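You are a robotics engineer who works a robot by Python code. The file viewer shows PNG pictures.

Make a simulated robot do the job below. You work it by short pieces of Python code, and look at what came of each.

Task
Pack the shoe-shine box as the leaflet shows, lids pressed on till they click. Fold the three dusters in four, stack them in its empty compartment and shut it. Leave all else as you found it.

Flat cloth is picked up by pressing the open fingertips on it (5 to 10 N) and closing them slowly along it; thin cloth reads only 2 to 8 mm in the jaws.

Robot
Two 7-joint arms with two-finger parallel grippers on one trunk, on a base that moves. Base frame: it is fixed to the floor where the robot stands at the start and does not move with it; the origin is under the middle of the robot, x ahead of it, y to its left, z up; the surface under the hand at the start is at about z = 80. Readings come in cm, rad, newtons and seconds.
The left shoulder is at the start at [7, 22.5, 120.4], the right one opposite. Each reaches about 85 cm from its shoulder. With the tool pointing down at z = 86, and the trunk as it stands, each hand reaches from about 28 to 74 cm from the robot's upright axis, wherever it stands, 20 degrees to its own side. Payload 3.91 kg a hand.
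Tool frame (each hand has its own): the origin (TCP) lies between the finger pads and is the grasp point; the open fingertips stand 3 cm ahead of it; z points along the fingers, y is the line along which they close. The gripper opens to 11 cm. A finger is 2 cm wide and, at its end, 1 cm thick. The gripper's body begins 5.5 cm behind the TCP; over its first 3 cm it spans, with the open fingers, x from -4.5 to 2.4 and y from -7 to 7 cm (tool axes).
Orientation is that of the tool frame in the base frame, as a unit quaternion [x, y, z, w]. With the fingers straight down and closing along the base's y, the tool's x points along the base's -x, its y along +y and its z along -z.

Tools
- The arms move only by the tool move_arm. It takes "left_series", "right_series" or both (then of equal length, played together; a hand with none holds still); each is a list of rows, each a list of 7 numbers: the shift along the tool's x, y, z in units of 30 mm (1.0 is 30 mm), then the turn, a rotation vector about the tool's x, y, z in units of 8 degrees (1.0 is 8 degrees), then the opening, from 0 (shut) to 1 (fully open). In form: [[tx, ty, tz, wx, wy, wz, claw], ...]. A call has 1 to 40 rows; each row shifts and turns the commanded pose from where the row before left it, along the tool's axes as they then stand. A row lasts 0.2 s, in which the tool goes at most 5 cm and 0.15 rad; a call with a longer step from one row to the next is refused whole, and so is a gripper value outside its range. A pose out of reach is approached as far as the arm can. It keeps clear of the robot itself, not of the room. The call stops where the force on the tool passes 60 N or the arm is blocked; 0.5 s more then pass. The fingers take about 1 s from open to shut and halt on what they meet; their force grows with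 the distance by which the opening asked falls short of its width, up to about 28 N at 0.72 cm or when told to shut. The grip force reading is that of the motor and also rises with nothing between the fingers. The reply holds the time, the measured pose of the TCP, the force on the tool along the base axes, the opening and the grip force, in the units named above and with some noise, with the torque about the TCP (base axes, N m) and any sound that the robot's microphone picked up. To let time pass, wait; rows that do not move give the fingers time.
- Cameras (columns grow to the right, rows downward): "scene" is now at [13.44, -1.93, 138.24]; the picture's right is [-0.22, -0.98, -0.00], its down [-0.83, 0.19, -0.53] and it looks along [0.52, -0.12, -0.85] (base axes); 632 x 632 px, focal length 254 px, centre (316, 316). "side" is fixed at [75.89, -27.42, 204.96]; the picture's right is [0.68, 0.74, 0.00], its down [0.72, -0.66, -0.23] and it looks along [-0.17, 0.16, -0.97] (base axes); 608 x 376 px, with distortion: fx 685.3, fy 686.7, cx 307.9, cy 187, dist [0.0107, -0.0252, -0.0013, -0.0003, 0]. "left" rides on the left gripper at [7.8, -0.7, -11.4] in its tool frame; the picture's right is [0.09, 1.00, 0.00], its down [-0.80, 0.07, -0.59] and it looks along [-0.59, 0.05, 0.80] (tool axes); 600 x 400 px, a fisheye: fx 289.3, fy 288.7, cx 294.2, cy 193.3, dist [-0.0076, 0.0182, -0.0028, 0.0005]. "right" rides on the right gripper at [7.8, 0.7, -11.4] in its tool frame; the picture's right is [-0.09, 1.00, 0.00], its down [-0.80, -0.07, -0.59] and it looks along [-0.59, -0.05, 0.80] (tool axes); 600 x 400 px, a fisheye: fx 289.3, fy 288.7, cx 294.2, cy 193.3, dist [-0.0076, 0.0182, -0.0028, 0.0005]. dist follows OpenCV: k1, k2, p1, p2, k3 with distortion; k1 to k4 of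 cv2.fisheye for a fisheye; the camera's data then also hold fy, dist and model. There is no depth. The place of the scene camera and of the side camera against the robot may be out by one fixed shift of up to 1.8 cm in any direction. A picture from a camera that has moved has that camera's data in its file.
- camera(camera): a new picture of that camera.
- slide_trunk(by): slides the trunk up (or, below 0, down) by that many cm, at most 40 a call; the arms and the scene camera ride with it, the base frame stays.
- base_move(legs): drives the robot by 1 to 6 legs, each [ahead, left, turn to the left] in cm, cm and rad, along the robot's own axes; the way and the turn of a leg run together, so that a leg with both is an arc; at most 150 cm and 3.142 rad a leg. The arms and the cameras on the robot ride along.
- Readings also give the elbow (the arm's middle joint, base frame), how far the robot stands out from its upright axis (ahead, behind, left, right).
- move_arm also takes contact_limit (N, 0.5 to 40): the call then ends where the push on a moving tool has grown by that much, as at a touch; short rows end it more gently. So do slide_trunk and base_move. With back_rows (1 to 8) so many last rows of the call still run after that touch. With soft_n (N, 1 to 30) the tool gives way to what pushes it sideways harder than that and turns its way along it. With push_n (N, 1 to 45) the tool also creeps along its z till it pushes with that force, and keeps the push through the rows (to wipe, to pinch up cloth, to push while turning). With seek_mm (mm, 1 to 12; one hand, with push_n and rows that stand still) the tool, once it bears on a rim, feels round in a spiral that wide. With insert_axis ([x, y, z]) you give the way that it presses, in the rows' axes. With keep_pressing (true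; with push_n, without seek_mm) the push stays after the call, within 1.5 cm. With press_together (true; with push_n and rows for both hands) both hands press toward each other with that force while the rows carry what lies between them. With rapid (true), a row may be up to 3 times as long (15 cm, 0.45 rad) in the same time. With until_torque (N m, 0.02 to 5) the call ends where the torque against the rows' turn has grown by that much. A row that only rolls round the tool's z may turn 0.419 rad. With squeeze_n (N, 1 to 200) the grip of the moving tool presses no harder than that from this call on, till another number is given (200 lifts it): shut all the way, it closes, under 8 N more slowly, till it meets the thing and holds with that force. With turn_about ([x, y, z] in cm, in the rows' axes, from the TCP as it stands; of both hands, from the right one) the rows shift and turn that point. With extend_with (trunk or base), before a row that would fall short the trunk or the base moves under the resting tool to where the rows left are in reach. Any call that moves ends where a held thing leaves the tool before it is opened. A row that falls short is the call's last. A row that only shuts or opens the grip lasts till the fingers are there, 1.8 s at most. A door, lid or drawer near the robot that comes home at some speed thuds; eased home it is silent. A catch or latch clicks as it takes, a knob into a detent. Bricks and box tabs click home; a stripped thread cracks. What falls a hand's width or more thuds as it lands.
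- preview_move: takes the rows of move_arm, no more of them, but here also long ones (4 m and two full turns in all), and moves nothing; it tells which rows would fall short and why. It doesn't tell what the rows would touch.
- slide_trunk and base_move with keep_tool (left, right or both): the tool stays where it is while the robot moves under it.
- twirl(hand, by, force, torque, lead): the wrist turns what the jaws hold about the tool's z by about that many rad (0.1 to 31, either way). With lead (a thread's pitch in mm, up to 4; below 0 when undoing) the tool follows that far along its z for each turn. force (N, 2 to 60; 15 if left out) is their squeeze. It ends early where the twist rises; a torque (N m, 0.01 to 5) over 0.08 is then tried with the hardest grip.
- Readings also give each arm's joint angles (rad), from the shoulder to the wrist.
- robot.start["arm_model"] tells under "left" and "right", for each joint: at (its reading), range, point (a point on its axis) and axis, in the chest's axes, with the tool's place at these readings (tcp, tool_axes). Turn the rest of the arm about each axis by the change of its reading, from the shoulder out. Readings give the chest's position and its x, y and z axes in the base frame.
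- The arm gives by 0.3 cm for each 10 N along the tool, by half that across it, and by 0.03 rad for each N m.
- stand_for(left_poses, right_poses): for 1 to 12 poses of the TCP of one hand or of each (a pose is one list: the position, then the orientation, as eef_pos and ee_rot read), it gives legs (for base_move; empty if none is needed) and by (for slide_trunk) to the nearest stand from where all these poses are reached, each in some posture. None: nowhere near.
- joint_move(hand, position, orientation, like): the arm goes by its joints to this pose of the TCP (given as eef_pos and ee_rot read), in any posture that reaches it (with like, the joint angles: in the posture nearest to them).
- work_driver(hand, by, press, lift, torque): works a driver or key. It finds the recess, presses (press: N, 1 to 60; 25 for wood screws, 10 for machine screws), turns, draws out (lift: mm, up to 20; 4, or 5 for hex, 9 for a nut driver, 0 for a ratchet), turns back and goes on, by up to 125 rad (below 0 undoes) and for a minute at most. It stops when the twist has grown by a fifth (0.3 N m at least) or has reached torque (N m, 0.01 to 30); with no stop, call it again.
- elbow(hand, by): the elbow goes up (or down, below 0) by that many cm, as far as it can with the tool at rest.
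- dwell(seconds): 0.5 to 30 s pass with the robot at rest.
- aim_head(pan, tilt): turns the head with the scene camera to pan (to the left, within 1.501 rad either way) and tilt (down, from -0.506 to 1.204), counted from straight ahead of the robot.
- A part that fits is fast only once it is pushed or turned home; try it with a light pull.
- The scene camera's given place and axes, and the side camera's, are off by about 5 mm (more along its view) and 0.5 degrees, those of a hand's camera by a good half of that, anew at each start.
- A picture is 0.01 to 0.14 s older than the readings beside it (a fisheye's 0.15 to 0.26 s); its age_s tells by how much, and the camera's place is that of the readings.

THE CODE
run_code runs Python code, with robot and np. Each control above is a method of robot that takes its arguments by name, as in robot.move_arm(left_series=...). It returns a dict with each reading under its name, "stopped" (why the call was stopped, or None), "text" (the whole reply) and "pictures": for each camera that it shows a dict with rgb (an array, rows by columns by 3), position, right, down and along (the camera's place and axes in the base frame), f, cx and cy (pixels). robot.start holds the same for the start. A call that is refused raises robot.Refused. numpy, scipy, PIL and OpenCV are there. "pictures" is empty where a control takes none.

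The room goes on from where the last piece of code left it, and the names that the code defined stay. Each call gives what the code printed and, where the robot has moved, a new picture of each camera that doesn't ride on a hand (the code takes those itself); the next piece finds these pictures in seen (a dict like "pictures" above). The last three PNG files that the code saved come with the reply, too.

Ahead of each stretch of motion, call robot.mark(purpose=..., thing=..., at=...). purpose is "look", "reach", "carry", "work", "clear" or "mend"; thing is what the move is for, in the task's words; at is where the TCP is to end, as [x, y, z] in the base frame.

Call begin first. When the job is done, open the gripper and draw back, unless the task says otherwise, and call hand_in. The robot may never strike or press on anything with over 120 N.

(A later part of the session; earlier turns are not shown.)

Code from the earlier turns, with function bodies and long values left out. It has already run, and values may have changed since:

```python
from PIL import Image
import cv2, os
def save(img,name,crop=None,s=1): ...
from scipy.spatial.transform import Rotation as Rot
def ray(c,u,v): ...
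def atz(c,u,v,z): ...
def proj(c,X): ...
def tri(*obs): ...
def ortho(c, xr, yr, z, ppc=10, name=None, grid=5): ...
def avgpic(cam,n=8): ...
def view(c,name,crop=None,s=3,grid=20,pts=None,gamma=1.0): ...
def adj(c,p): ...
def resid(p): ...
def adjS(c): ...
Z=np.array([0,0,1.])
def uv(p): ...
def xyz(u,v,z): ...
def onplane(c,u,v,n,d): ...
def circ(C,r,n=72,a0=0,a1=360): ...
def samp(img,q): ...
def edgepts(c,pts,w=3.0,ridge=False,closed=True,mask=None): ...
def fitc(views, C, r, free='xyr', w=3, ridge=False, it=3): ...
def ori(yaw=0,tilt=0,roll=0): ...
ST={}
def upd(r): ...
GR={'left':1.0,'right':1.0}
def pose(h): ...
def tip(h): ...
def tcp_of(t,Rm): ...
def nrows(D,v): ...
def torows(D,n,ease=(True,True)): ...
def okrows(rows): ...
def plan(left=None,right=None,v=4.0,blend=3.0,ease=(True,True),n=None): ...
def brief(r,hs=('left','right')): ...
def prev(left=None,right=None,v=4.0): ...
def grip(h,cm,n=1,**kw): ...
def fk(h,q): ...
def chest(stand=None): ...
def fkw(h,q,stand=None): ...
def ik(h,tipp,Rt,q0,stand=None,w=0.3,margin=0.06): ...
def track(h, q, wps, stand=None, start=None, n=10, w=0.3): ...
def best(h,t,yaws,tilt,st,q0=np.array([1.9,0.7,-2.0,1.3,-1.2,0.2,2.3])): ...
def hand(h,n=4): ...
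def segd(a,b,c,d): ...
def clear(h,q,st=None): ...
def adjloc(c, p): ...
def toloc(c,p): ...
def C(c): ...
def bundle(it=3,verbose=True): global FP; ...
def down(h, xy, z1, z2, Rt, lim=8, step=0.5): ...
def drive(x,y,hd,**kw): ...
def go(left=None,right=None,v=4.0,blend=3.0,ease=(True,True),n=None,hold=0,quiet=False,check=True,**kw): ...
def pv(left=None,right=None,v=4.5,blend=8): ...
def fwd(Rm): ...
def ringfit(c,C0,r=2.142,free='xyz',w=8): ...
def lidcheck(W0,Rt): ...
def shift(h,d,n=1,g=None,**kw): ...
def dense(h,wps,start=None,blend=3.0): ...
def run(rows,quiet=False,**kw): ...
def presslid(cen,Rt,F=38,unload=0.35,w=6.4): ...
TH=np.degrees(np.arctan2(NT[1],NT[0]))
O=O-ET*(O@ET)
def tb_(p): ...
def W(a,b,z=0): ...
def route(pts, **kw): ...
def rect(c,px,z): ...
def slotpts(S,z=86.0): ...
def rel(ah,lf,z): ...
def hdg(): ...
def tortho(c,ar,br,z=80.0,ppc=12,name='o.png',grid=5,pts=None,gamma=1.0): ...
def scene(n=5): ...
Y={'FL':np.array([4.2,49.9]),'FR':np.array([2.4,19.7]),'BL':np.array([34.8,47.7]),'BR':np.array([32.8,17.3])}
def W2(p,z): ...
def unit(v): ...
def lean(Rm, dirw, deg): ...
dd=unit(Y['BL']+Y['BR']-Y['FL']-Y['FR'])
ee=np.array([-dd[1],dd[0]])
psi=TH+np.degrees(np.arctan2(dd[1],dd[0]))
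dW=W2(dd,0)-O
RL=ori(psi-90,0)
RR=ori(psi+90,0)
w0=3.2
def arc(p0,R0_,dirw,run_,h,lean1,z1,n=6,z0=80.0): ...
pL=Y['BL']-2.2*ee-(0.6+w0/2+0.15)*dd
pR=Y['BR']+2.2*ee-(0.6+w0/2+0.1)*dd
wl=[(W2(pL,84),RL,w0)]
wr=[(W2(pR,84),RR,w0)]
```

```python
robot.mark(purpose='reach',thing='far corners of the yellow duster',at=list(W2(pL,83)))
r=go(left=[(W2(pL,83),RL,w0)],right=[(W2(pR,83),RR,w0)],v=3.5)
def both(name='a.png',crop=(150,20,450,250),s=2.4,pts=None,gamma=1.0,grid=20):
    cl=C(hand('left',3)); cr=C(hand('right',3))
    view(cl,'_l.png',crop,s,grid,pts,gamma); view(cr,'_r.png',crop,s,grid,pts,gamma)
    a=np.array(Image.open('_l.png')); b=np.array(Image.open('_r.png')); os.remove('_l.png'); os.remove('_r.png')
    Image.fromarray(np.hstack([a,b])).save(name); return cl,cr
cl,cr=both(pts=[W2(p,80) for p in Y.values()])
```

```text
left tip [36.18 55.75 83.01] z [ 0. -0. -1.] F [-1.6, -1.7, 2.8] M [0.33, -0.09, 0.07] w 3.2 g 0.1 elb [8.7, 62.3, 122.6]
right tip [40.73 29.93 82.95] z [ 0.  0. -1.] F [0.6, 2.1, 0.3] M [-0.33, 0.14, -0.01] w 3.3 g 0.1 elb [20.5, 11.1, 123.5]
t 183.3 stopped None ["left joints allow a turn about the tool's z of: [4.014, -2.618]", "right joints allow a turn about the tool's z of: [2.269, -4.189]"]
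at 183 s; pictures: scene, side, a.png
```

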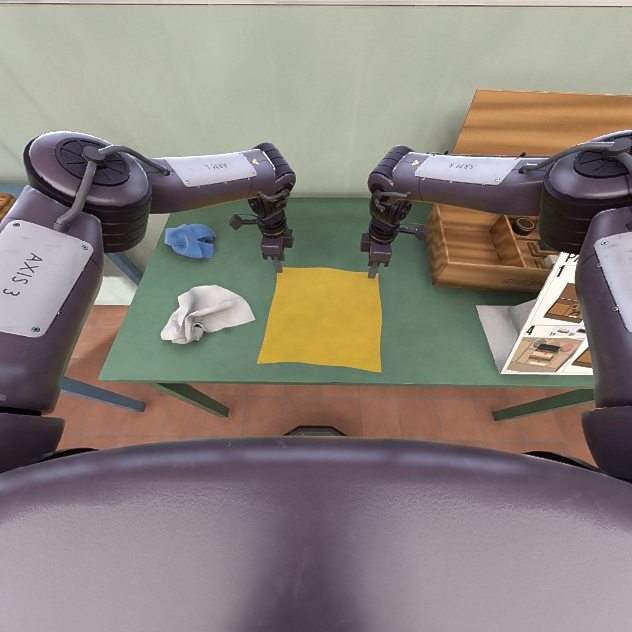

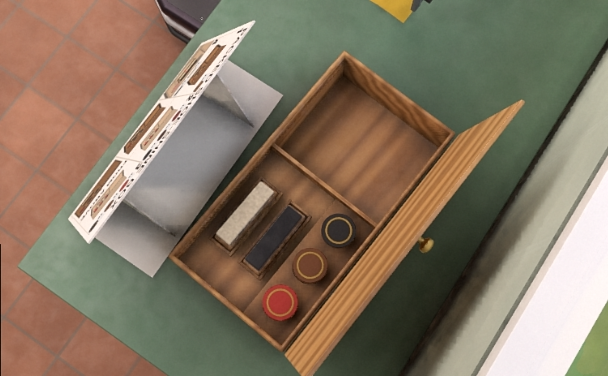

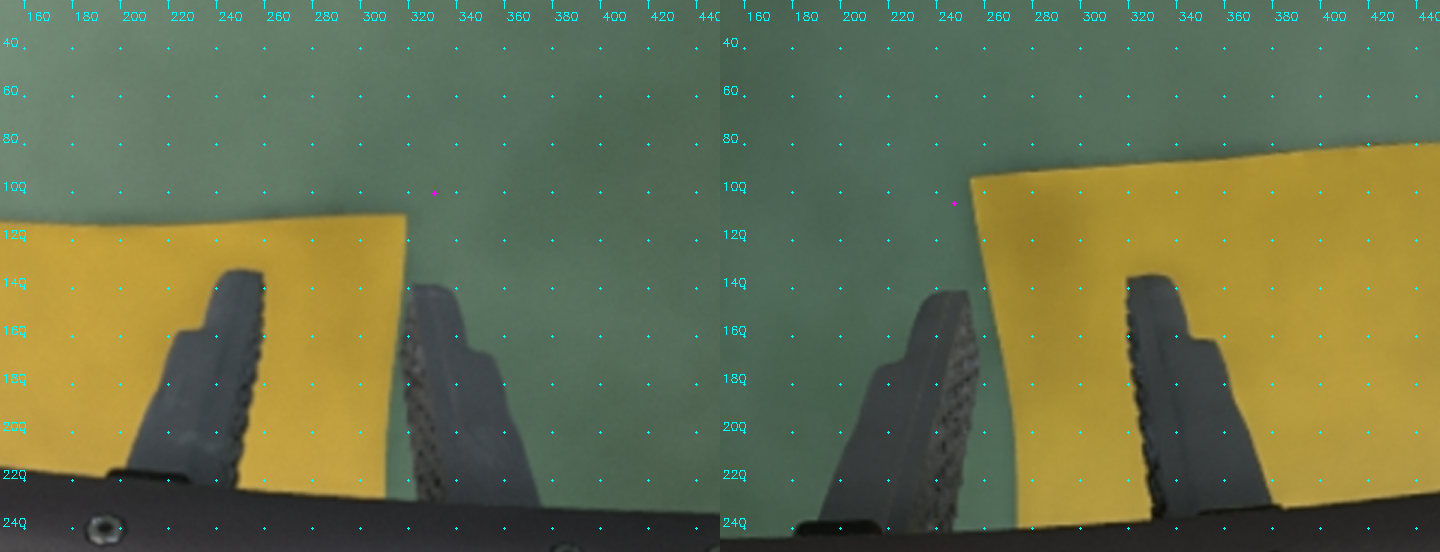

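```python
nBL=tb_(atz(cl,319,109,80.05))[:2]; nBR=tb_(atz(cr,254,93.7,80.05))[:2]; print(nBL,nBR,nBL-Y['BL'],nBR-Y['BR'])
SOFF=((nBL-Y['BL'])+(nBR-Y['BR']))/2
Y['BL']=nBL; Y['BR']=nBR
pL=Y['BL']-2.0*ee-(0.7+w0/2)*dd; pR=Y['BR']+2.0*ee-(0.7+w0/2)*dd
robot.mark(purpose='work',thing='pinch up the yellow duster',at=list(W2(pL,83)))
r=go(left=[(W2(pL,81.2),RL,w0),(W2(pL,80.2),RL,w0)],right=[(W2(pR,81.2),RR,w0),(W2(pR,80.2),RR,w0)],v=1.2,blend=0.3)
def pinch(hs,w,F=7,n=7,wait=3):
    ws=[w]*wait+list(np.linspace(w,0,n+1)[1:])+[0,0]
    return run({h+'_series':[[0,0,0,0,0,0,float(x/11)] for x in ws] for h in hs},push_n=F)
r=pinch(['left','right'],w0)
cl,cr=both(crop=(190,60,390,230),s=3.6)
```

```text
[34.1  47.11] [32.25 16.7 ] [-0.7  -0.59] [-0.55 -0.6 ]
left tip [35.64 55.09 80.23] z [-0.    0.01 -1.  ] F [-1.7, 0.2, 0.8] M [0.07, -0.15, -0.11] w 3.2 g 0.1 elb [8.8, 61.7, 120.9]
right tip [40.32 29.04 80.24] z [ 0.  0. -1.] F [-0.3, 2.2, 1.4] M [-0.15, -0.08, -0.07] w 2.91 g 0.0 elb [20.6, 10.7, 122.0]
t 185.0 stopped None ["left joints allow a turn about the tool's z of: [4.014, -2.618]", "right joints allow a turn about the tool's z of: [2.443, -4.189]"]
left tip [35.68 55.03 80.18] z [-0.    0.01 -1.  ] F [0.0, -1.3, 8.2] M [0.07, 0.17, -0.04] w 0.0 g 21.6 elb [8.9, 61.3, 120.7]
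right tip [40.35 29.11 80.18] z [-0.  0. -1.] F [-0.8, 1.8, 6.2] M [-0.01, -0.19, -0.03] w 0.0 g 21.7 elb [20.6, 11.1, 121.8]
t 188.1 stopped None ["left joints allow a turn about the tool's z of: [4.014, -2.618]", "right joints allow a turn about the tool's z of: [2.443, -4.189]"]
at 188 s; pictures: scene, side, a.png
```

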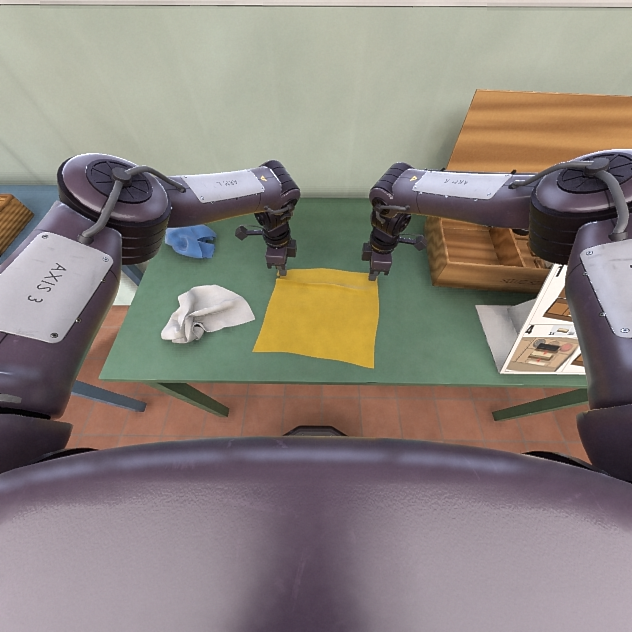

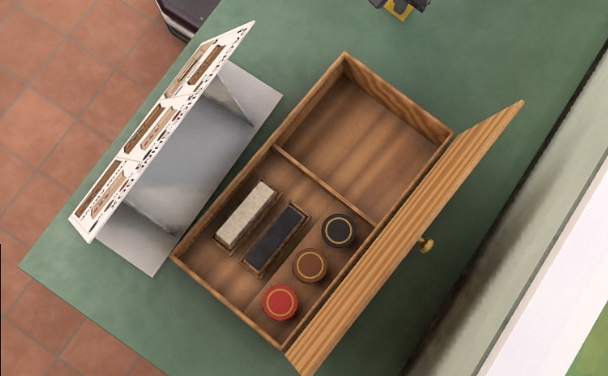

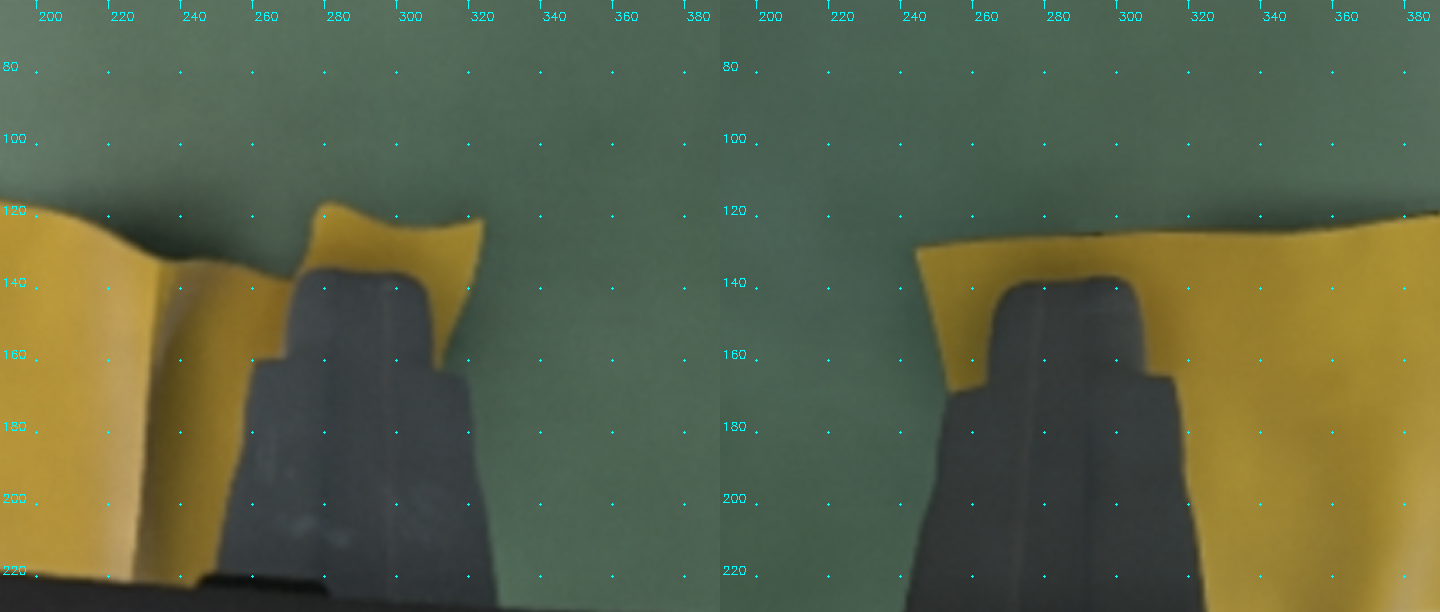

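```python
S9=scene(); tortho(S9,(-2,42),(8,58),ppc=22,name='a.png',gamma=1.3)
view(cl,'b.png',(0,0,600,260),2.4,0); view(cr,'c.png',(0,0,600,260),2.4,0)
print(r['text'])
```

```text
t: 188.1
left_eef_pos: [35.69, 55.01, 83.18]
left_ee_rot: [0.649, 0.761, 0.001, -0.003]
left_wrist_force: [0.0, -1.3, 8.2]
left_mean force: [-1.5, -0.91, 6.61]
left_moment: [0.07, 0.17, -0.04]
left_gripper_width: 0.0
left_finger_force: 21.6
left_joint angles: [1.571, 0.044, -2.204, 0.81, -1.084, 0.414, 0.787]
left_elbow: [8.9, 61.3, 120.7]
right_eef_pos: [40.36, 29.11, 83.18]
right_ee_rot: [0.761, -0.649, -0.002, 0.001]
right_wrist_force: [-0.8, 1.8, 6.2]
right_mean force: [-0.78, 2.0, 6.35]
right_moment: [-0.01, -0.19, -0.03]
right_gripper_width: 0.0
right_finger_force: 21.7
right_joint angles: [1.606, 0.284, -2.154, 1.038, -1.077, 0.311, 0.906]
right_elbow: [20.6, 11.1, 121.8]
left joints allow a turn about the tool's z of: [4.014, -2.618]
right joints allow a turn about the tool's z of: [2.443, -4.189]
trunk travel left (down, up): [-71.3, 22.7]
robot x, y, heading: [-21.55, 30.64, 0.245]
stands out: [67.0, 26.0, 30.0, 38.0]
chest position: [-21.22, 30.85, 121.84]
chest axes: [[0.9705, 0.241, -0.0038], [-0.241, 0.9705, 0.0004], [0.0038, 0.0005, 1.0]]
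head pan, tilt: [-0.002, 1.051]
at 188 s; pictures: a.png, b.png, c.png
```

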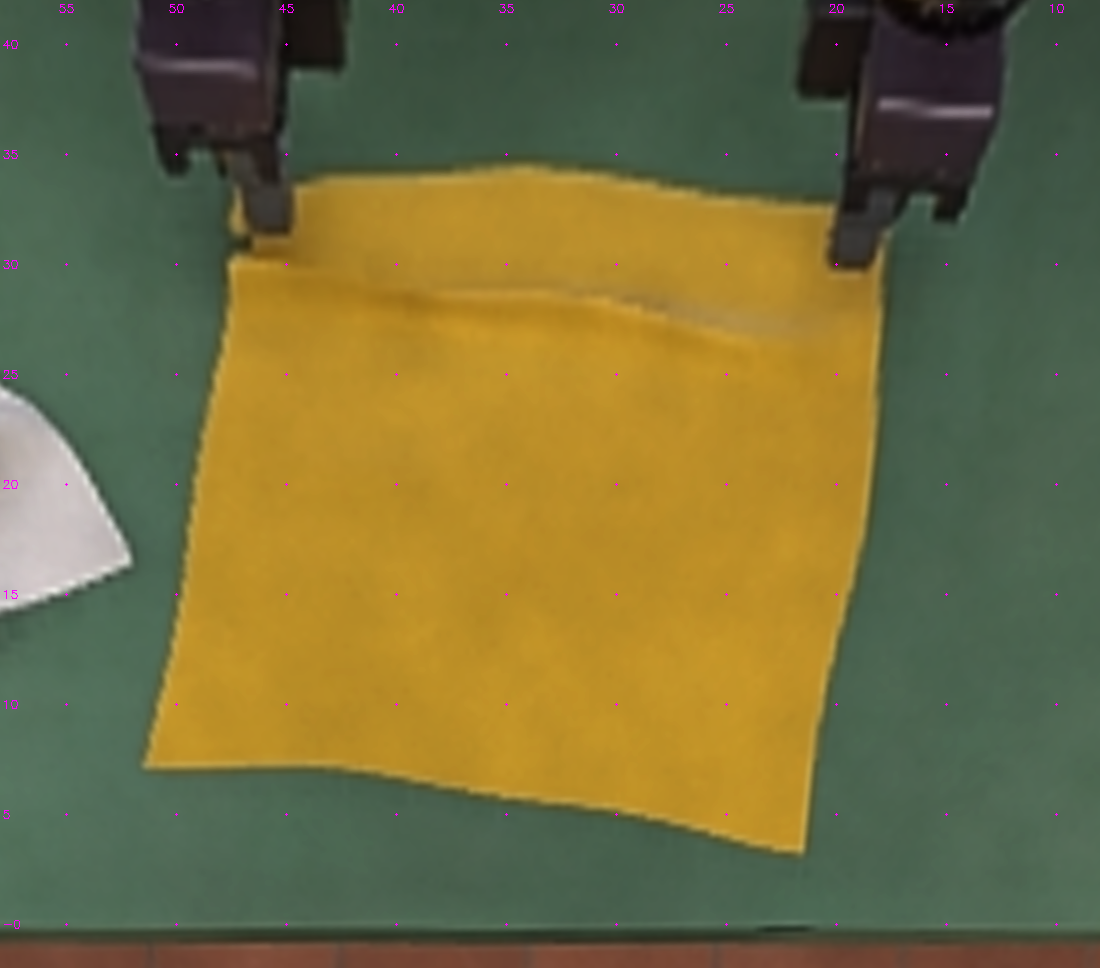

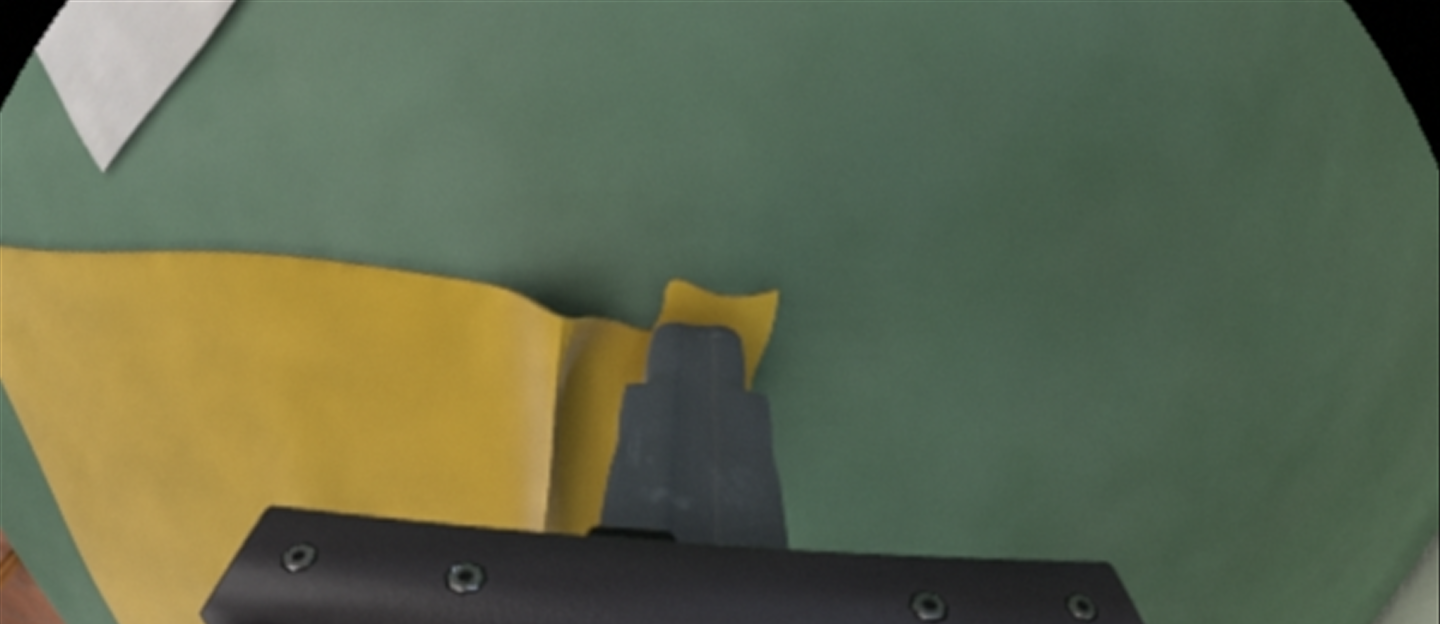

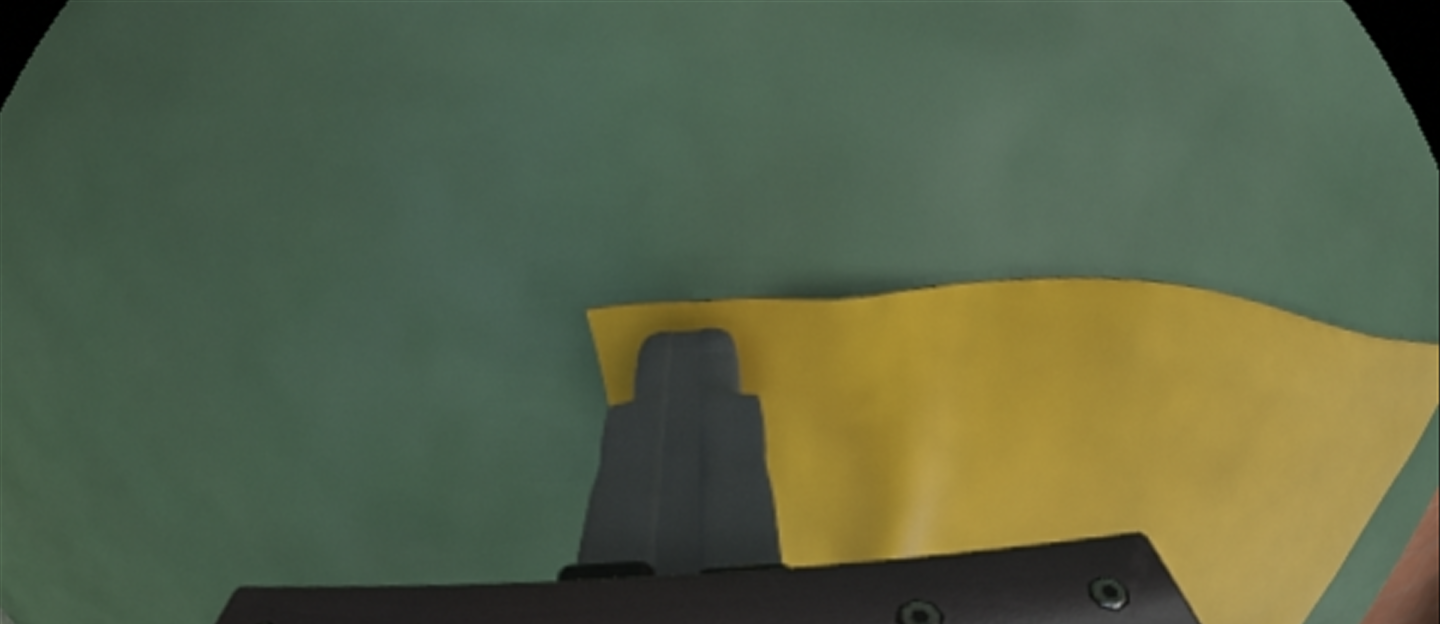

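```python
robot.mark(purpose='mend',thing='yellow duster: first pinch missed',at=list(W2(pL,85)))
r=go(left=[(tip('left')+[0,0,2.2],RL)],right=[(tip('right')+[0,0,2.2],RR)],v=1.0)
cl,cr=both(crop=(140,40,440,230),s=2.4)
S9=scene(); tortho(S9,(-2,42),(8,58),ppc=18,name='b.png',gamma=1.3);
```

```text
left tip [35.61 55.14 81.88] z [-0. -0. -1.] F [1.4, 1.0, 1.0] M [-0.11, 0.33, -0.2] w 0.0 g 22.0 elb [8.7, 62.2, 121.89]
right tip [40.28 29.02 81.75] z [ 0.  0. -1.] F [-1.1, 1.8, -1.4] M [-0.19, -0.02, 0.02] w 0.0 g 22.4 elb [20.6, 10.2, 122.8]
t 189.1 stopped stopped in row 4 (left hand): the held thing left the tool; the commanded pose is now the measured one ["left joints allow a turn about the tool's z of: [4.014, -2.618]", "right joints allow a turn about the tool's z of: [2.269, -4.189]", 'stopped in row 4 (left hand): the held thing left the tool; the commanded pose is now the measured one']
at 189 s; pictures: scene, side, a.png, b.png
```

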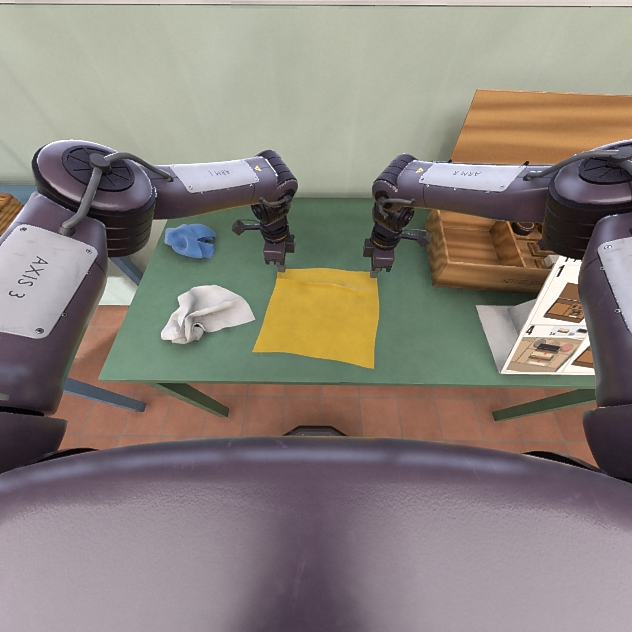

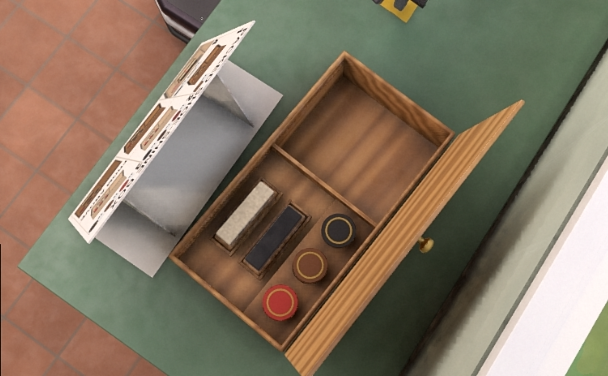

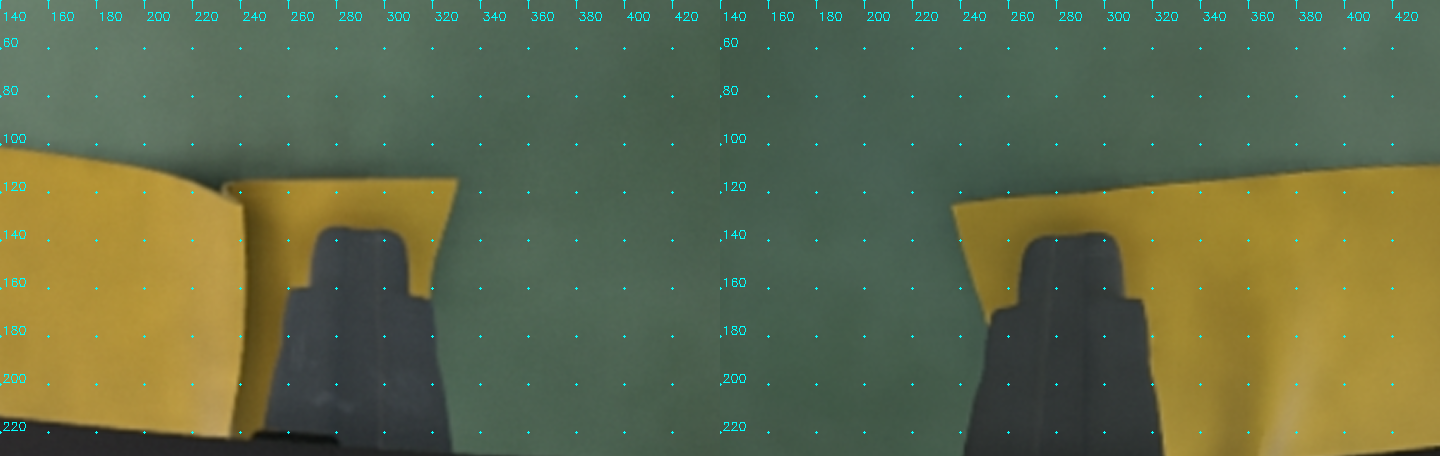

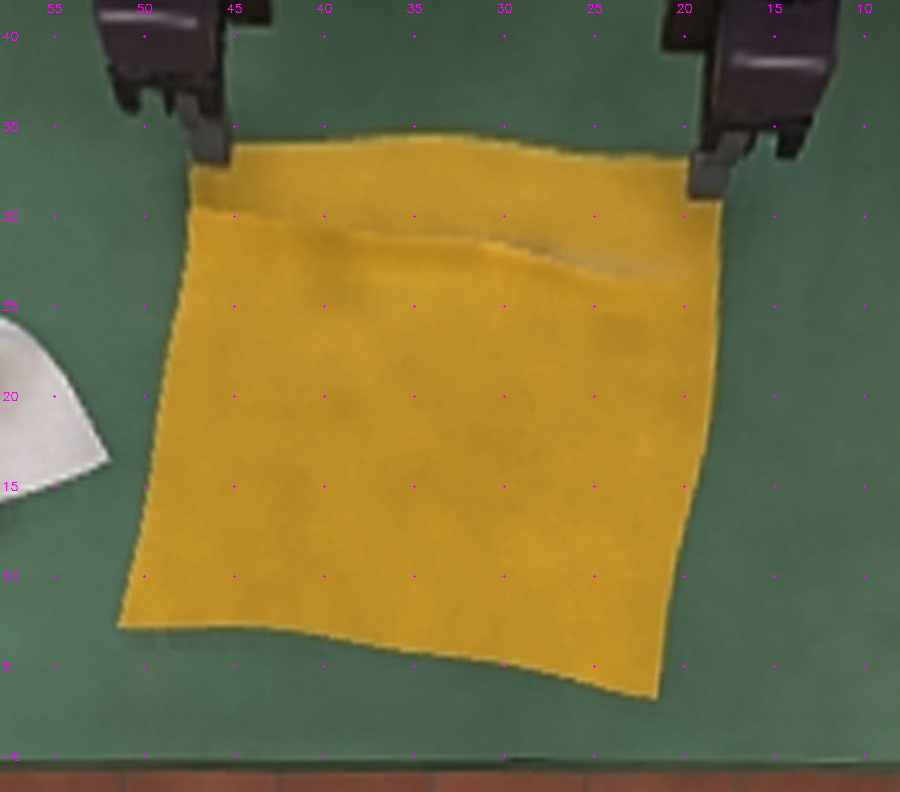

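```python
nBL=tb_(atz(cl,330.5,114.3,80.05))[:2]; nBR=tb_(atz(cr,236.5,125,80.05))[:2]; print(nBL,nBR)
print('edge L',[tb_(atz(cl,*p,80.05))[:2] for p in [(324,140),(319,163)]],'edge R',[tb_(atz(cr,*p,80.05))[:2] for p in [(244,150),(252,175)]])
w0=5.6
pL=nBL-2.2*ee-(1.0+w0/2)*dd; pR=nBR+2.2*ee-(1.2+w0/2)*dd
robot.mark(purpose='work',thing='pinch up the yellow duster',at=list(W2(pL,83)))
r=go(left=[(W2(pL,82),RL,w0)],right=[(W2(pR,82),RR,w0)],n=3,hold=1,quiet=True)
r=go(left=[(W2(pL,79.95),RL,w0)],right=[(W2(pR,79.95),RR,w0)],v=0.6)
def closeto(hs,w1,step=0.4,**kw):
    w=GR[hs[0]]*11; n=max(1,int(round(abs(w-w1)/step)))
    return run({h+'_series':[[0,0,0,0,0,0,float(x/11)] for x in np.linspace(w,w1,n+1)[1:]] for h in hs},**kw)
both('a.png',crop=(170,50,410,230),s=3)
r=closeto(['left','right'],3.2)
both('b.png',crop=(170,50,410,230),s=3);
```

```text
[33.98 46.77] [32.78 17.23]
edge L [array([33.7 , 45.05]), array([33.48, 43.37])] edge R [array([32.76, 18.89]), array([32.71, 20.71])]
left tip [34.2  54.32 80.19] z [ 0.  0. -1.] F [1.3, 0.0, 3.8] M [0.17, 0.16, -0.12] w 5.64 g 0.1 elb [8.4, 63.2, 121.3]
right tip [39.   29.62 80.18] z [ 0.   -0.01 -1.  ] F [-0.3, 2.7, 4.0] M [-0.31, -0.33, -0.03] w 5.59 g 0.0 elb [20.6, 10.4, 122.0]
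t 191.4 stopped None ["left joints allow a turn about the tool's z of: [4.014, -2.618]", "right joints allow a turn about the tool's z of: [2.269, -4.189]"]
left tip [34.17 54.34 80.18] z [-0.  0. -1.] F [0.0, -0.5, 3.3] M [0.14, 0.19, -0.04] w 3.16 g 0.4 elb [8.4, 63.1, 121.2]
right tip [38.99 29.64 80.18] z [ 0. -0. -1.] F [-0.9, 2.1, 4.6] M [-0.3, -0.32, -0.01] w 3.18 g 0.5 elb [20.6, 10.2, 121.9]
t 194.2 stopped None ["left joints allow a turn about the tool's z of: [4.014, -2.618]", "right joints allow a turn about the tool's z of: [2.269, -4.189]"]
at 194 s; pictures: scene, side, a.png, b.png
```

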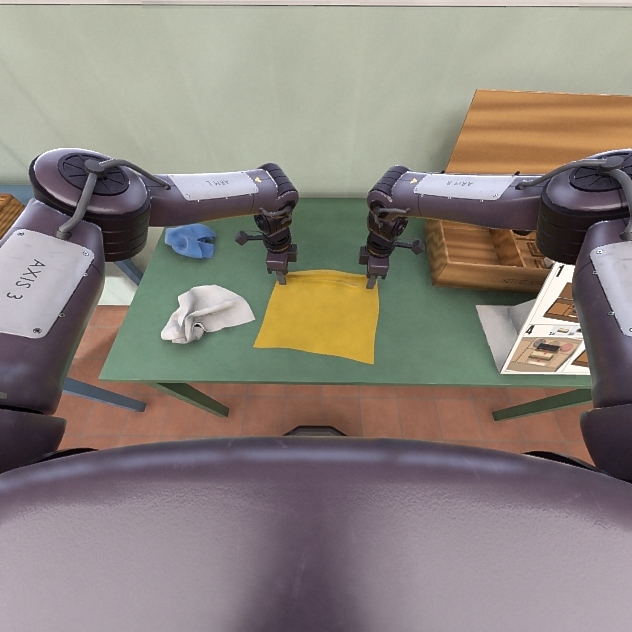

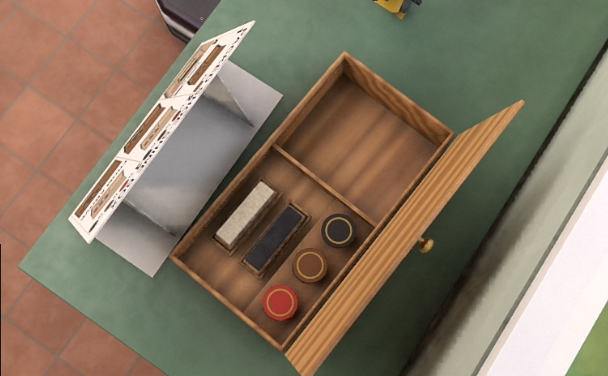

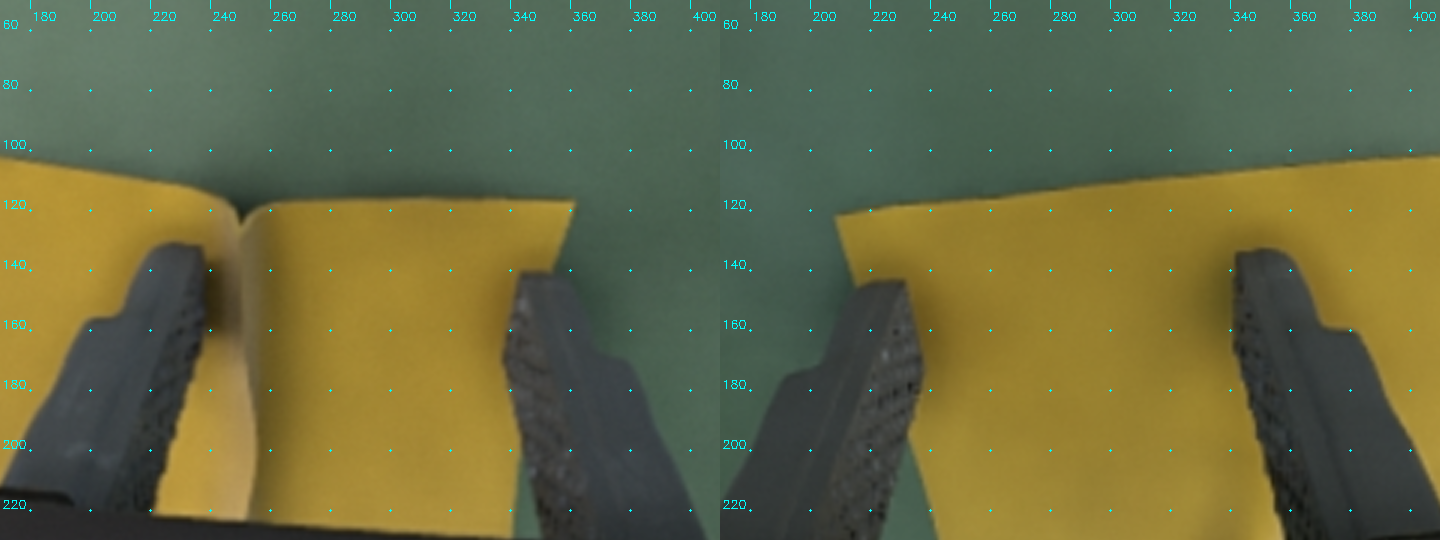

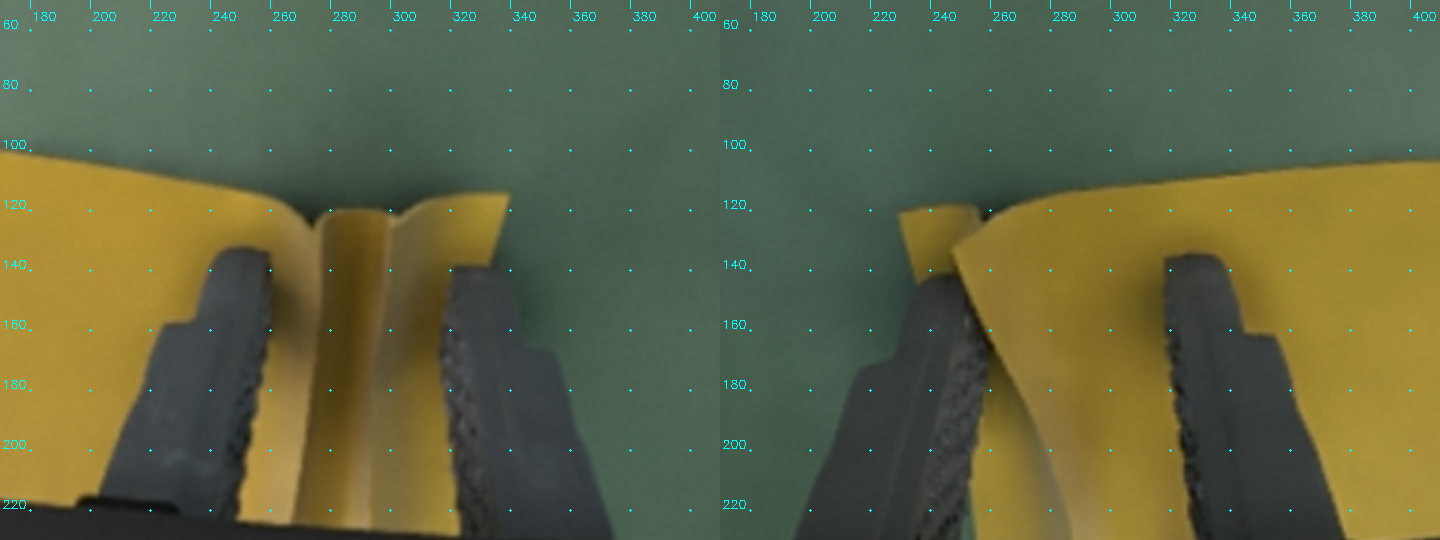

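```python
r=closeto(['left','right'],1.3)
both('a.png',crop=(210,70,370,230),s=4.4)
r=closeto(['left','right'],0.0)
r=run({h+'_series':[[0,0,0,0,0,0,0]] for h in ('left','right')})
both('b.png',crop=(210,70,370,230),s=4.4);
```

```text
left tip [34.19 54.33 80.18] z [ 0. -0. -1.] F [-0.1, -1.4, 6.4] M [0.26, 0.18, -0.08] w 1.45 g 6.3 elb [8.4, 63.2, 121.2]
right tip [39.06 29.67 80.18] z [-0. -0. -1.] F [-0.6, 2.1, 4.2] M [-0.32, -0.3, -0.06] w 1.29 g 1.5 elb [20.6, 10.4, 121.9]
t 196.8 stopped None ["left joints allow a turn about the tool's z of: [4.014, -2.618]", "right joints allow a turn about the tool's z of: [2.269, -4.189]"]
left tip [34.2  54.33 80.18] z [ 0. -0. -1.] F [0.3, -1.5, 7.2] M [0.26, 0.16, -0.07] w 1.29 g 17.2 elb [8.4, 63.3, 121.2]
right tip [39.06 29.68 80.18] z [ 0.01 -0.   -1.  ] F [-0.9, 2.2, 3.9] M [-0.29, -0.32, -0.12] w 0.26 g 27.9 elb [20.6, 10.3, 121.9]
t 198.6 stopped None ["left joints allow a turn about the tool's z of: [4.014, -2.618]", "right joints allow a turn about the tool's z of: [2.269, -4.189]"]
left tip [34.2  54.33 80.18] z [ 0. -0. -1.] F [0.2, -1.4, 7.2] M [0.27, 0.15, -0.08] w 1.29 g 17.2 elb [8.4, 63.3, 121.2]
right tip [39.06 29.68 80.18] z [ 0.01 -0.   -1.  ] F [-0.8, 2.0, 3.8] M [-0.27, -0.31, -0.12] w 0.26 g 28.1 elb [20.6, 10.4, 121.9]
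t 198.9 stopped None ["left joints allow a turn about the tool's z of: [4.014, -2.618]", "right joints allow a turn about the tool's z of: [2.269, -4.189]"]
at 199 s; pictures: scene, side, a.png, b.png
```

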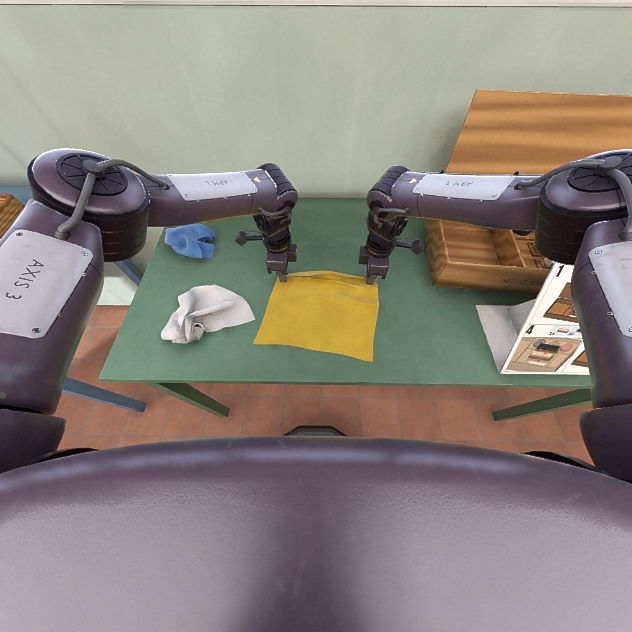

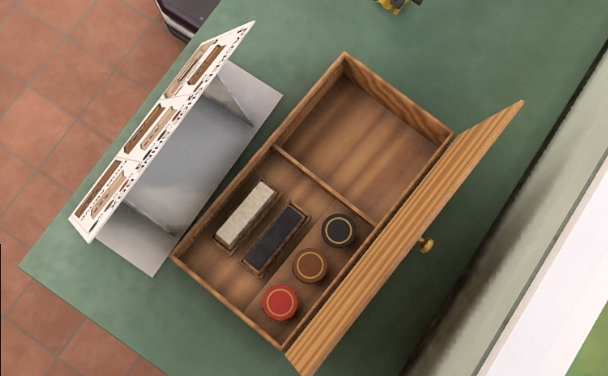

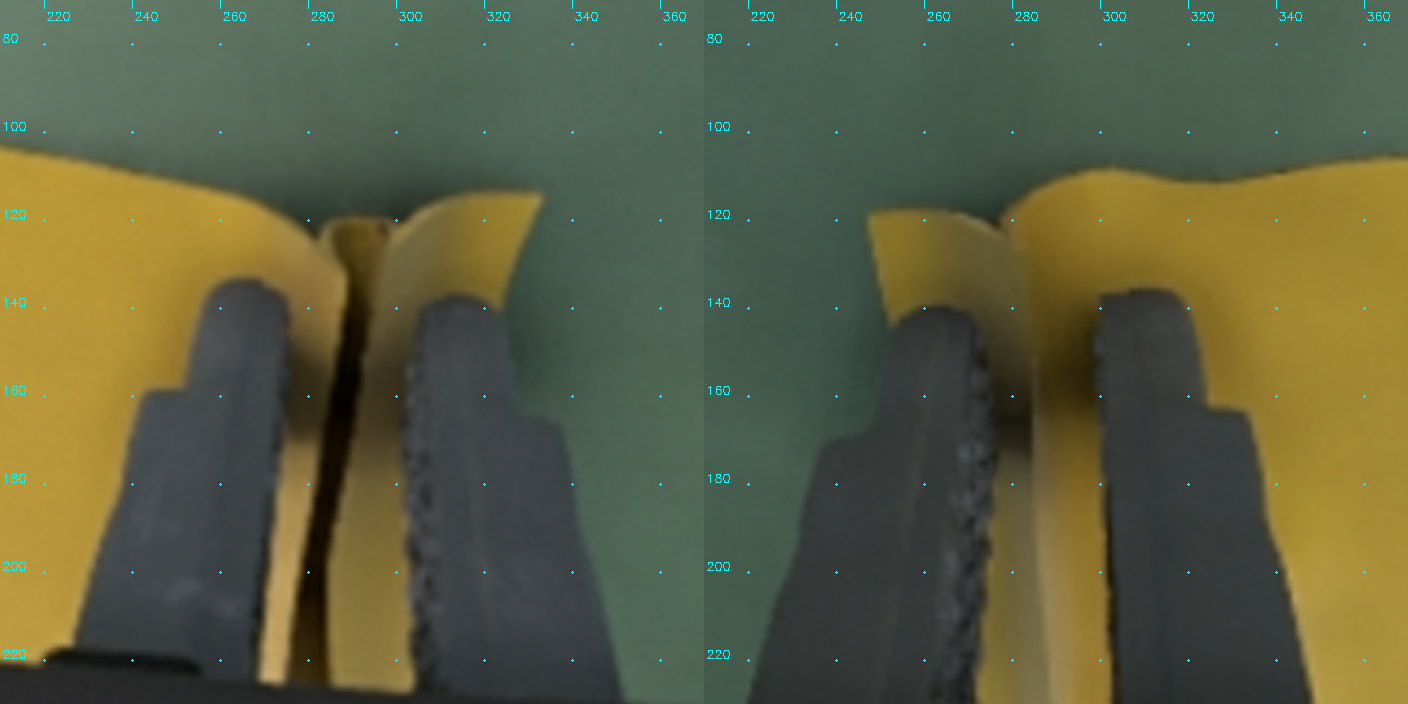

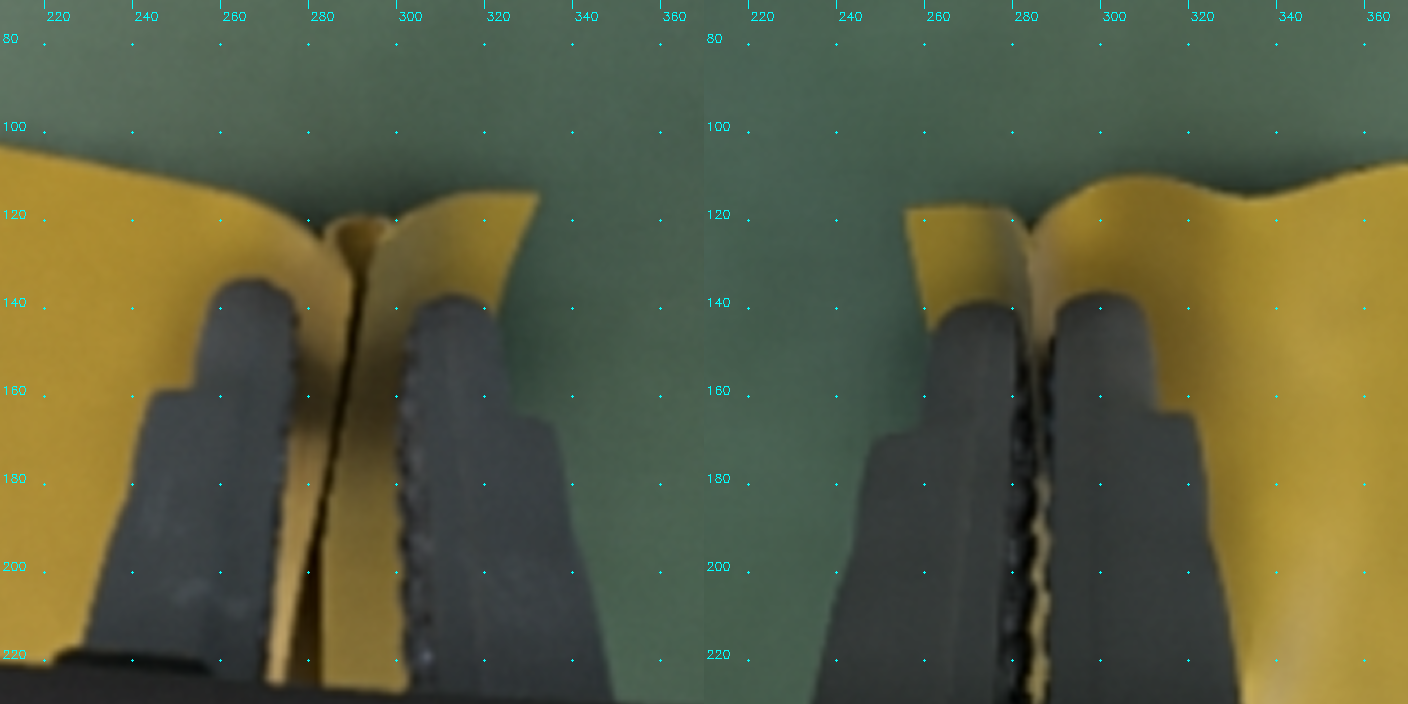

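```python
rows={}
for h in ('left','right'):
    rows[h+'_series']=[[0,0,-0.08,0,0,0,0],[0,0,0,0,0,0,0],[0,0,0,0,0,0,0]]
r=run(rows)
both('a.png',crop=(210,70,370,230),s=4.4)
robot.mark(purpose='work',thing='fold the yellow duster in half',at=list(W2(pL-22*dd,85)))
r=go(left=[(tip('left')+[0,0,4]-0.5*dW,RL)],right=[(tip('right')+[0,0,4]-0.5*dW,RR)],v=1.2)
both('b.png',crop=(140,30,440,230),s=2.4);
```

```text
left tip [34.15 54.35 80.22] z [ 0. -0. -1.] F [0.6, -1.7, 2.7] M [0.32, 0.15, -0.1] w 1.28 g 16.8 elb [8.4, 63.4, 121.3]
right tip [39.   29.65 80.21] z [ 0. -0. -1.] F [-1.0, 2.0, 0.4] M [-0.32, -0.26, -0.09] w 0.26 g 28.6 elb [20.59, 10.2, 122.0]
t 199.6 stopped None ["left joints allow a turn about the tool's z of: [4.014, -2.618]", "right joints allow a turn about the tool's z of: [2.269, -4.189]"]
left tip [33.67 54.28 84.18] z [-0.  0. -1.] F [-0.1, 0.1, 0.0] M [0.02, 0.04, -0.2] w 1.16 g 27.9 elb [7.9, 64.6, 123.7]
right tip [38.55 29.57 84.2 ] z [-0.   -0.01 -1.  ] F [-1.0, 0.6, -1.7] M [-0.06, -0.1, -0.09] w 0.26 g 28.0 elb [20.5, 9.1, 124.2]
t 201.3 stopped None ["left joints allow a turn about the tool's z of: [4.189, -2.269]", "right joints allow a turn about the tool's z of: [2.269, -4.189]"]
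at 201 s; pictures: scene, side, a.png, b.png
```

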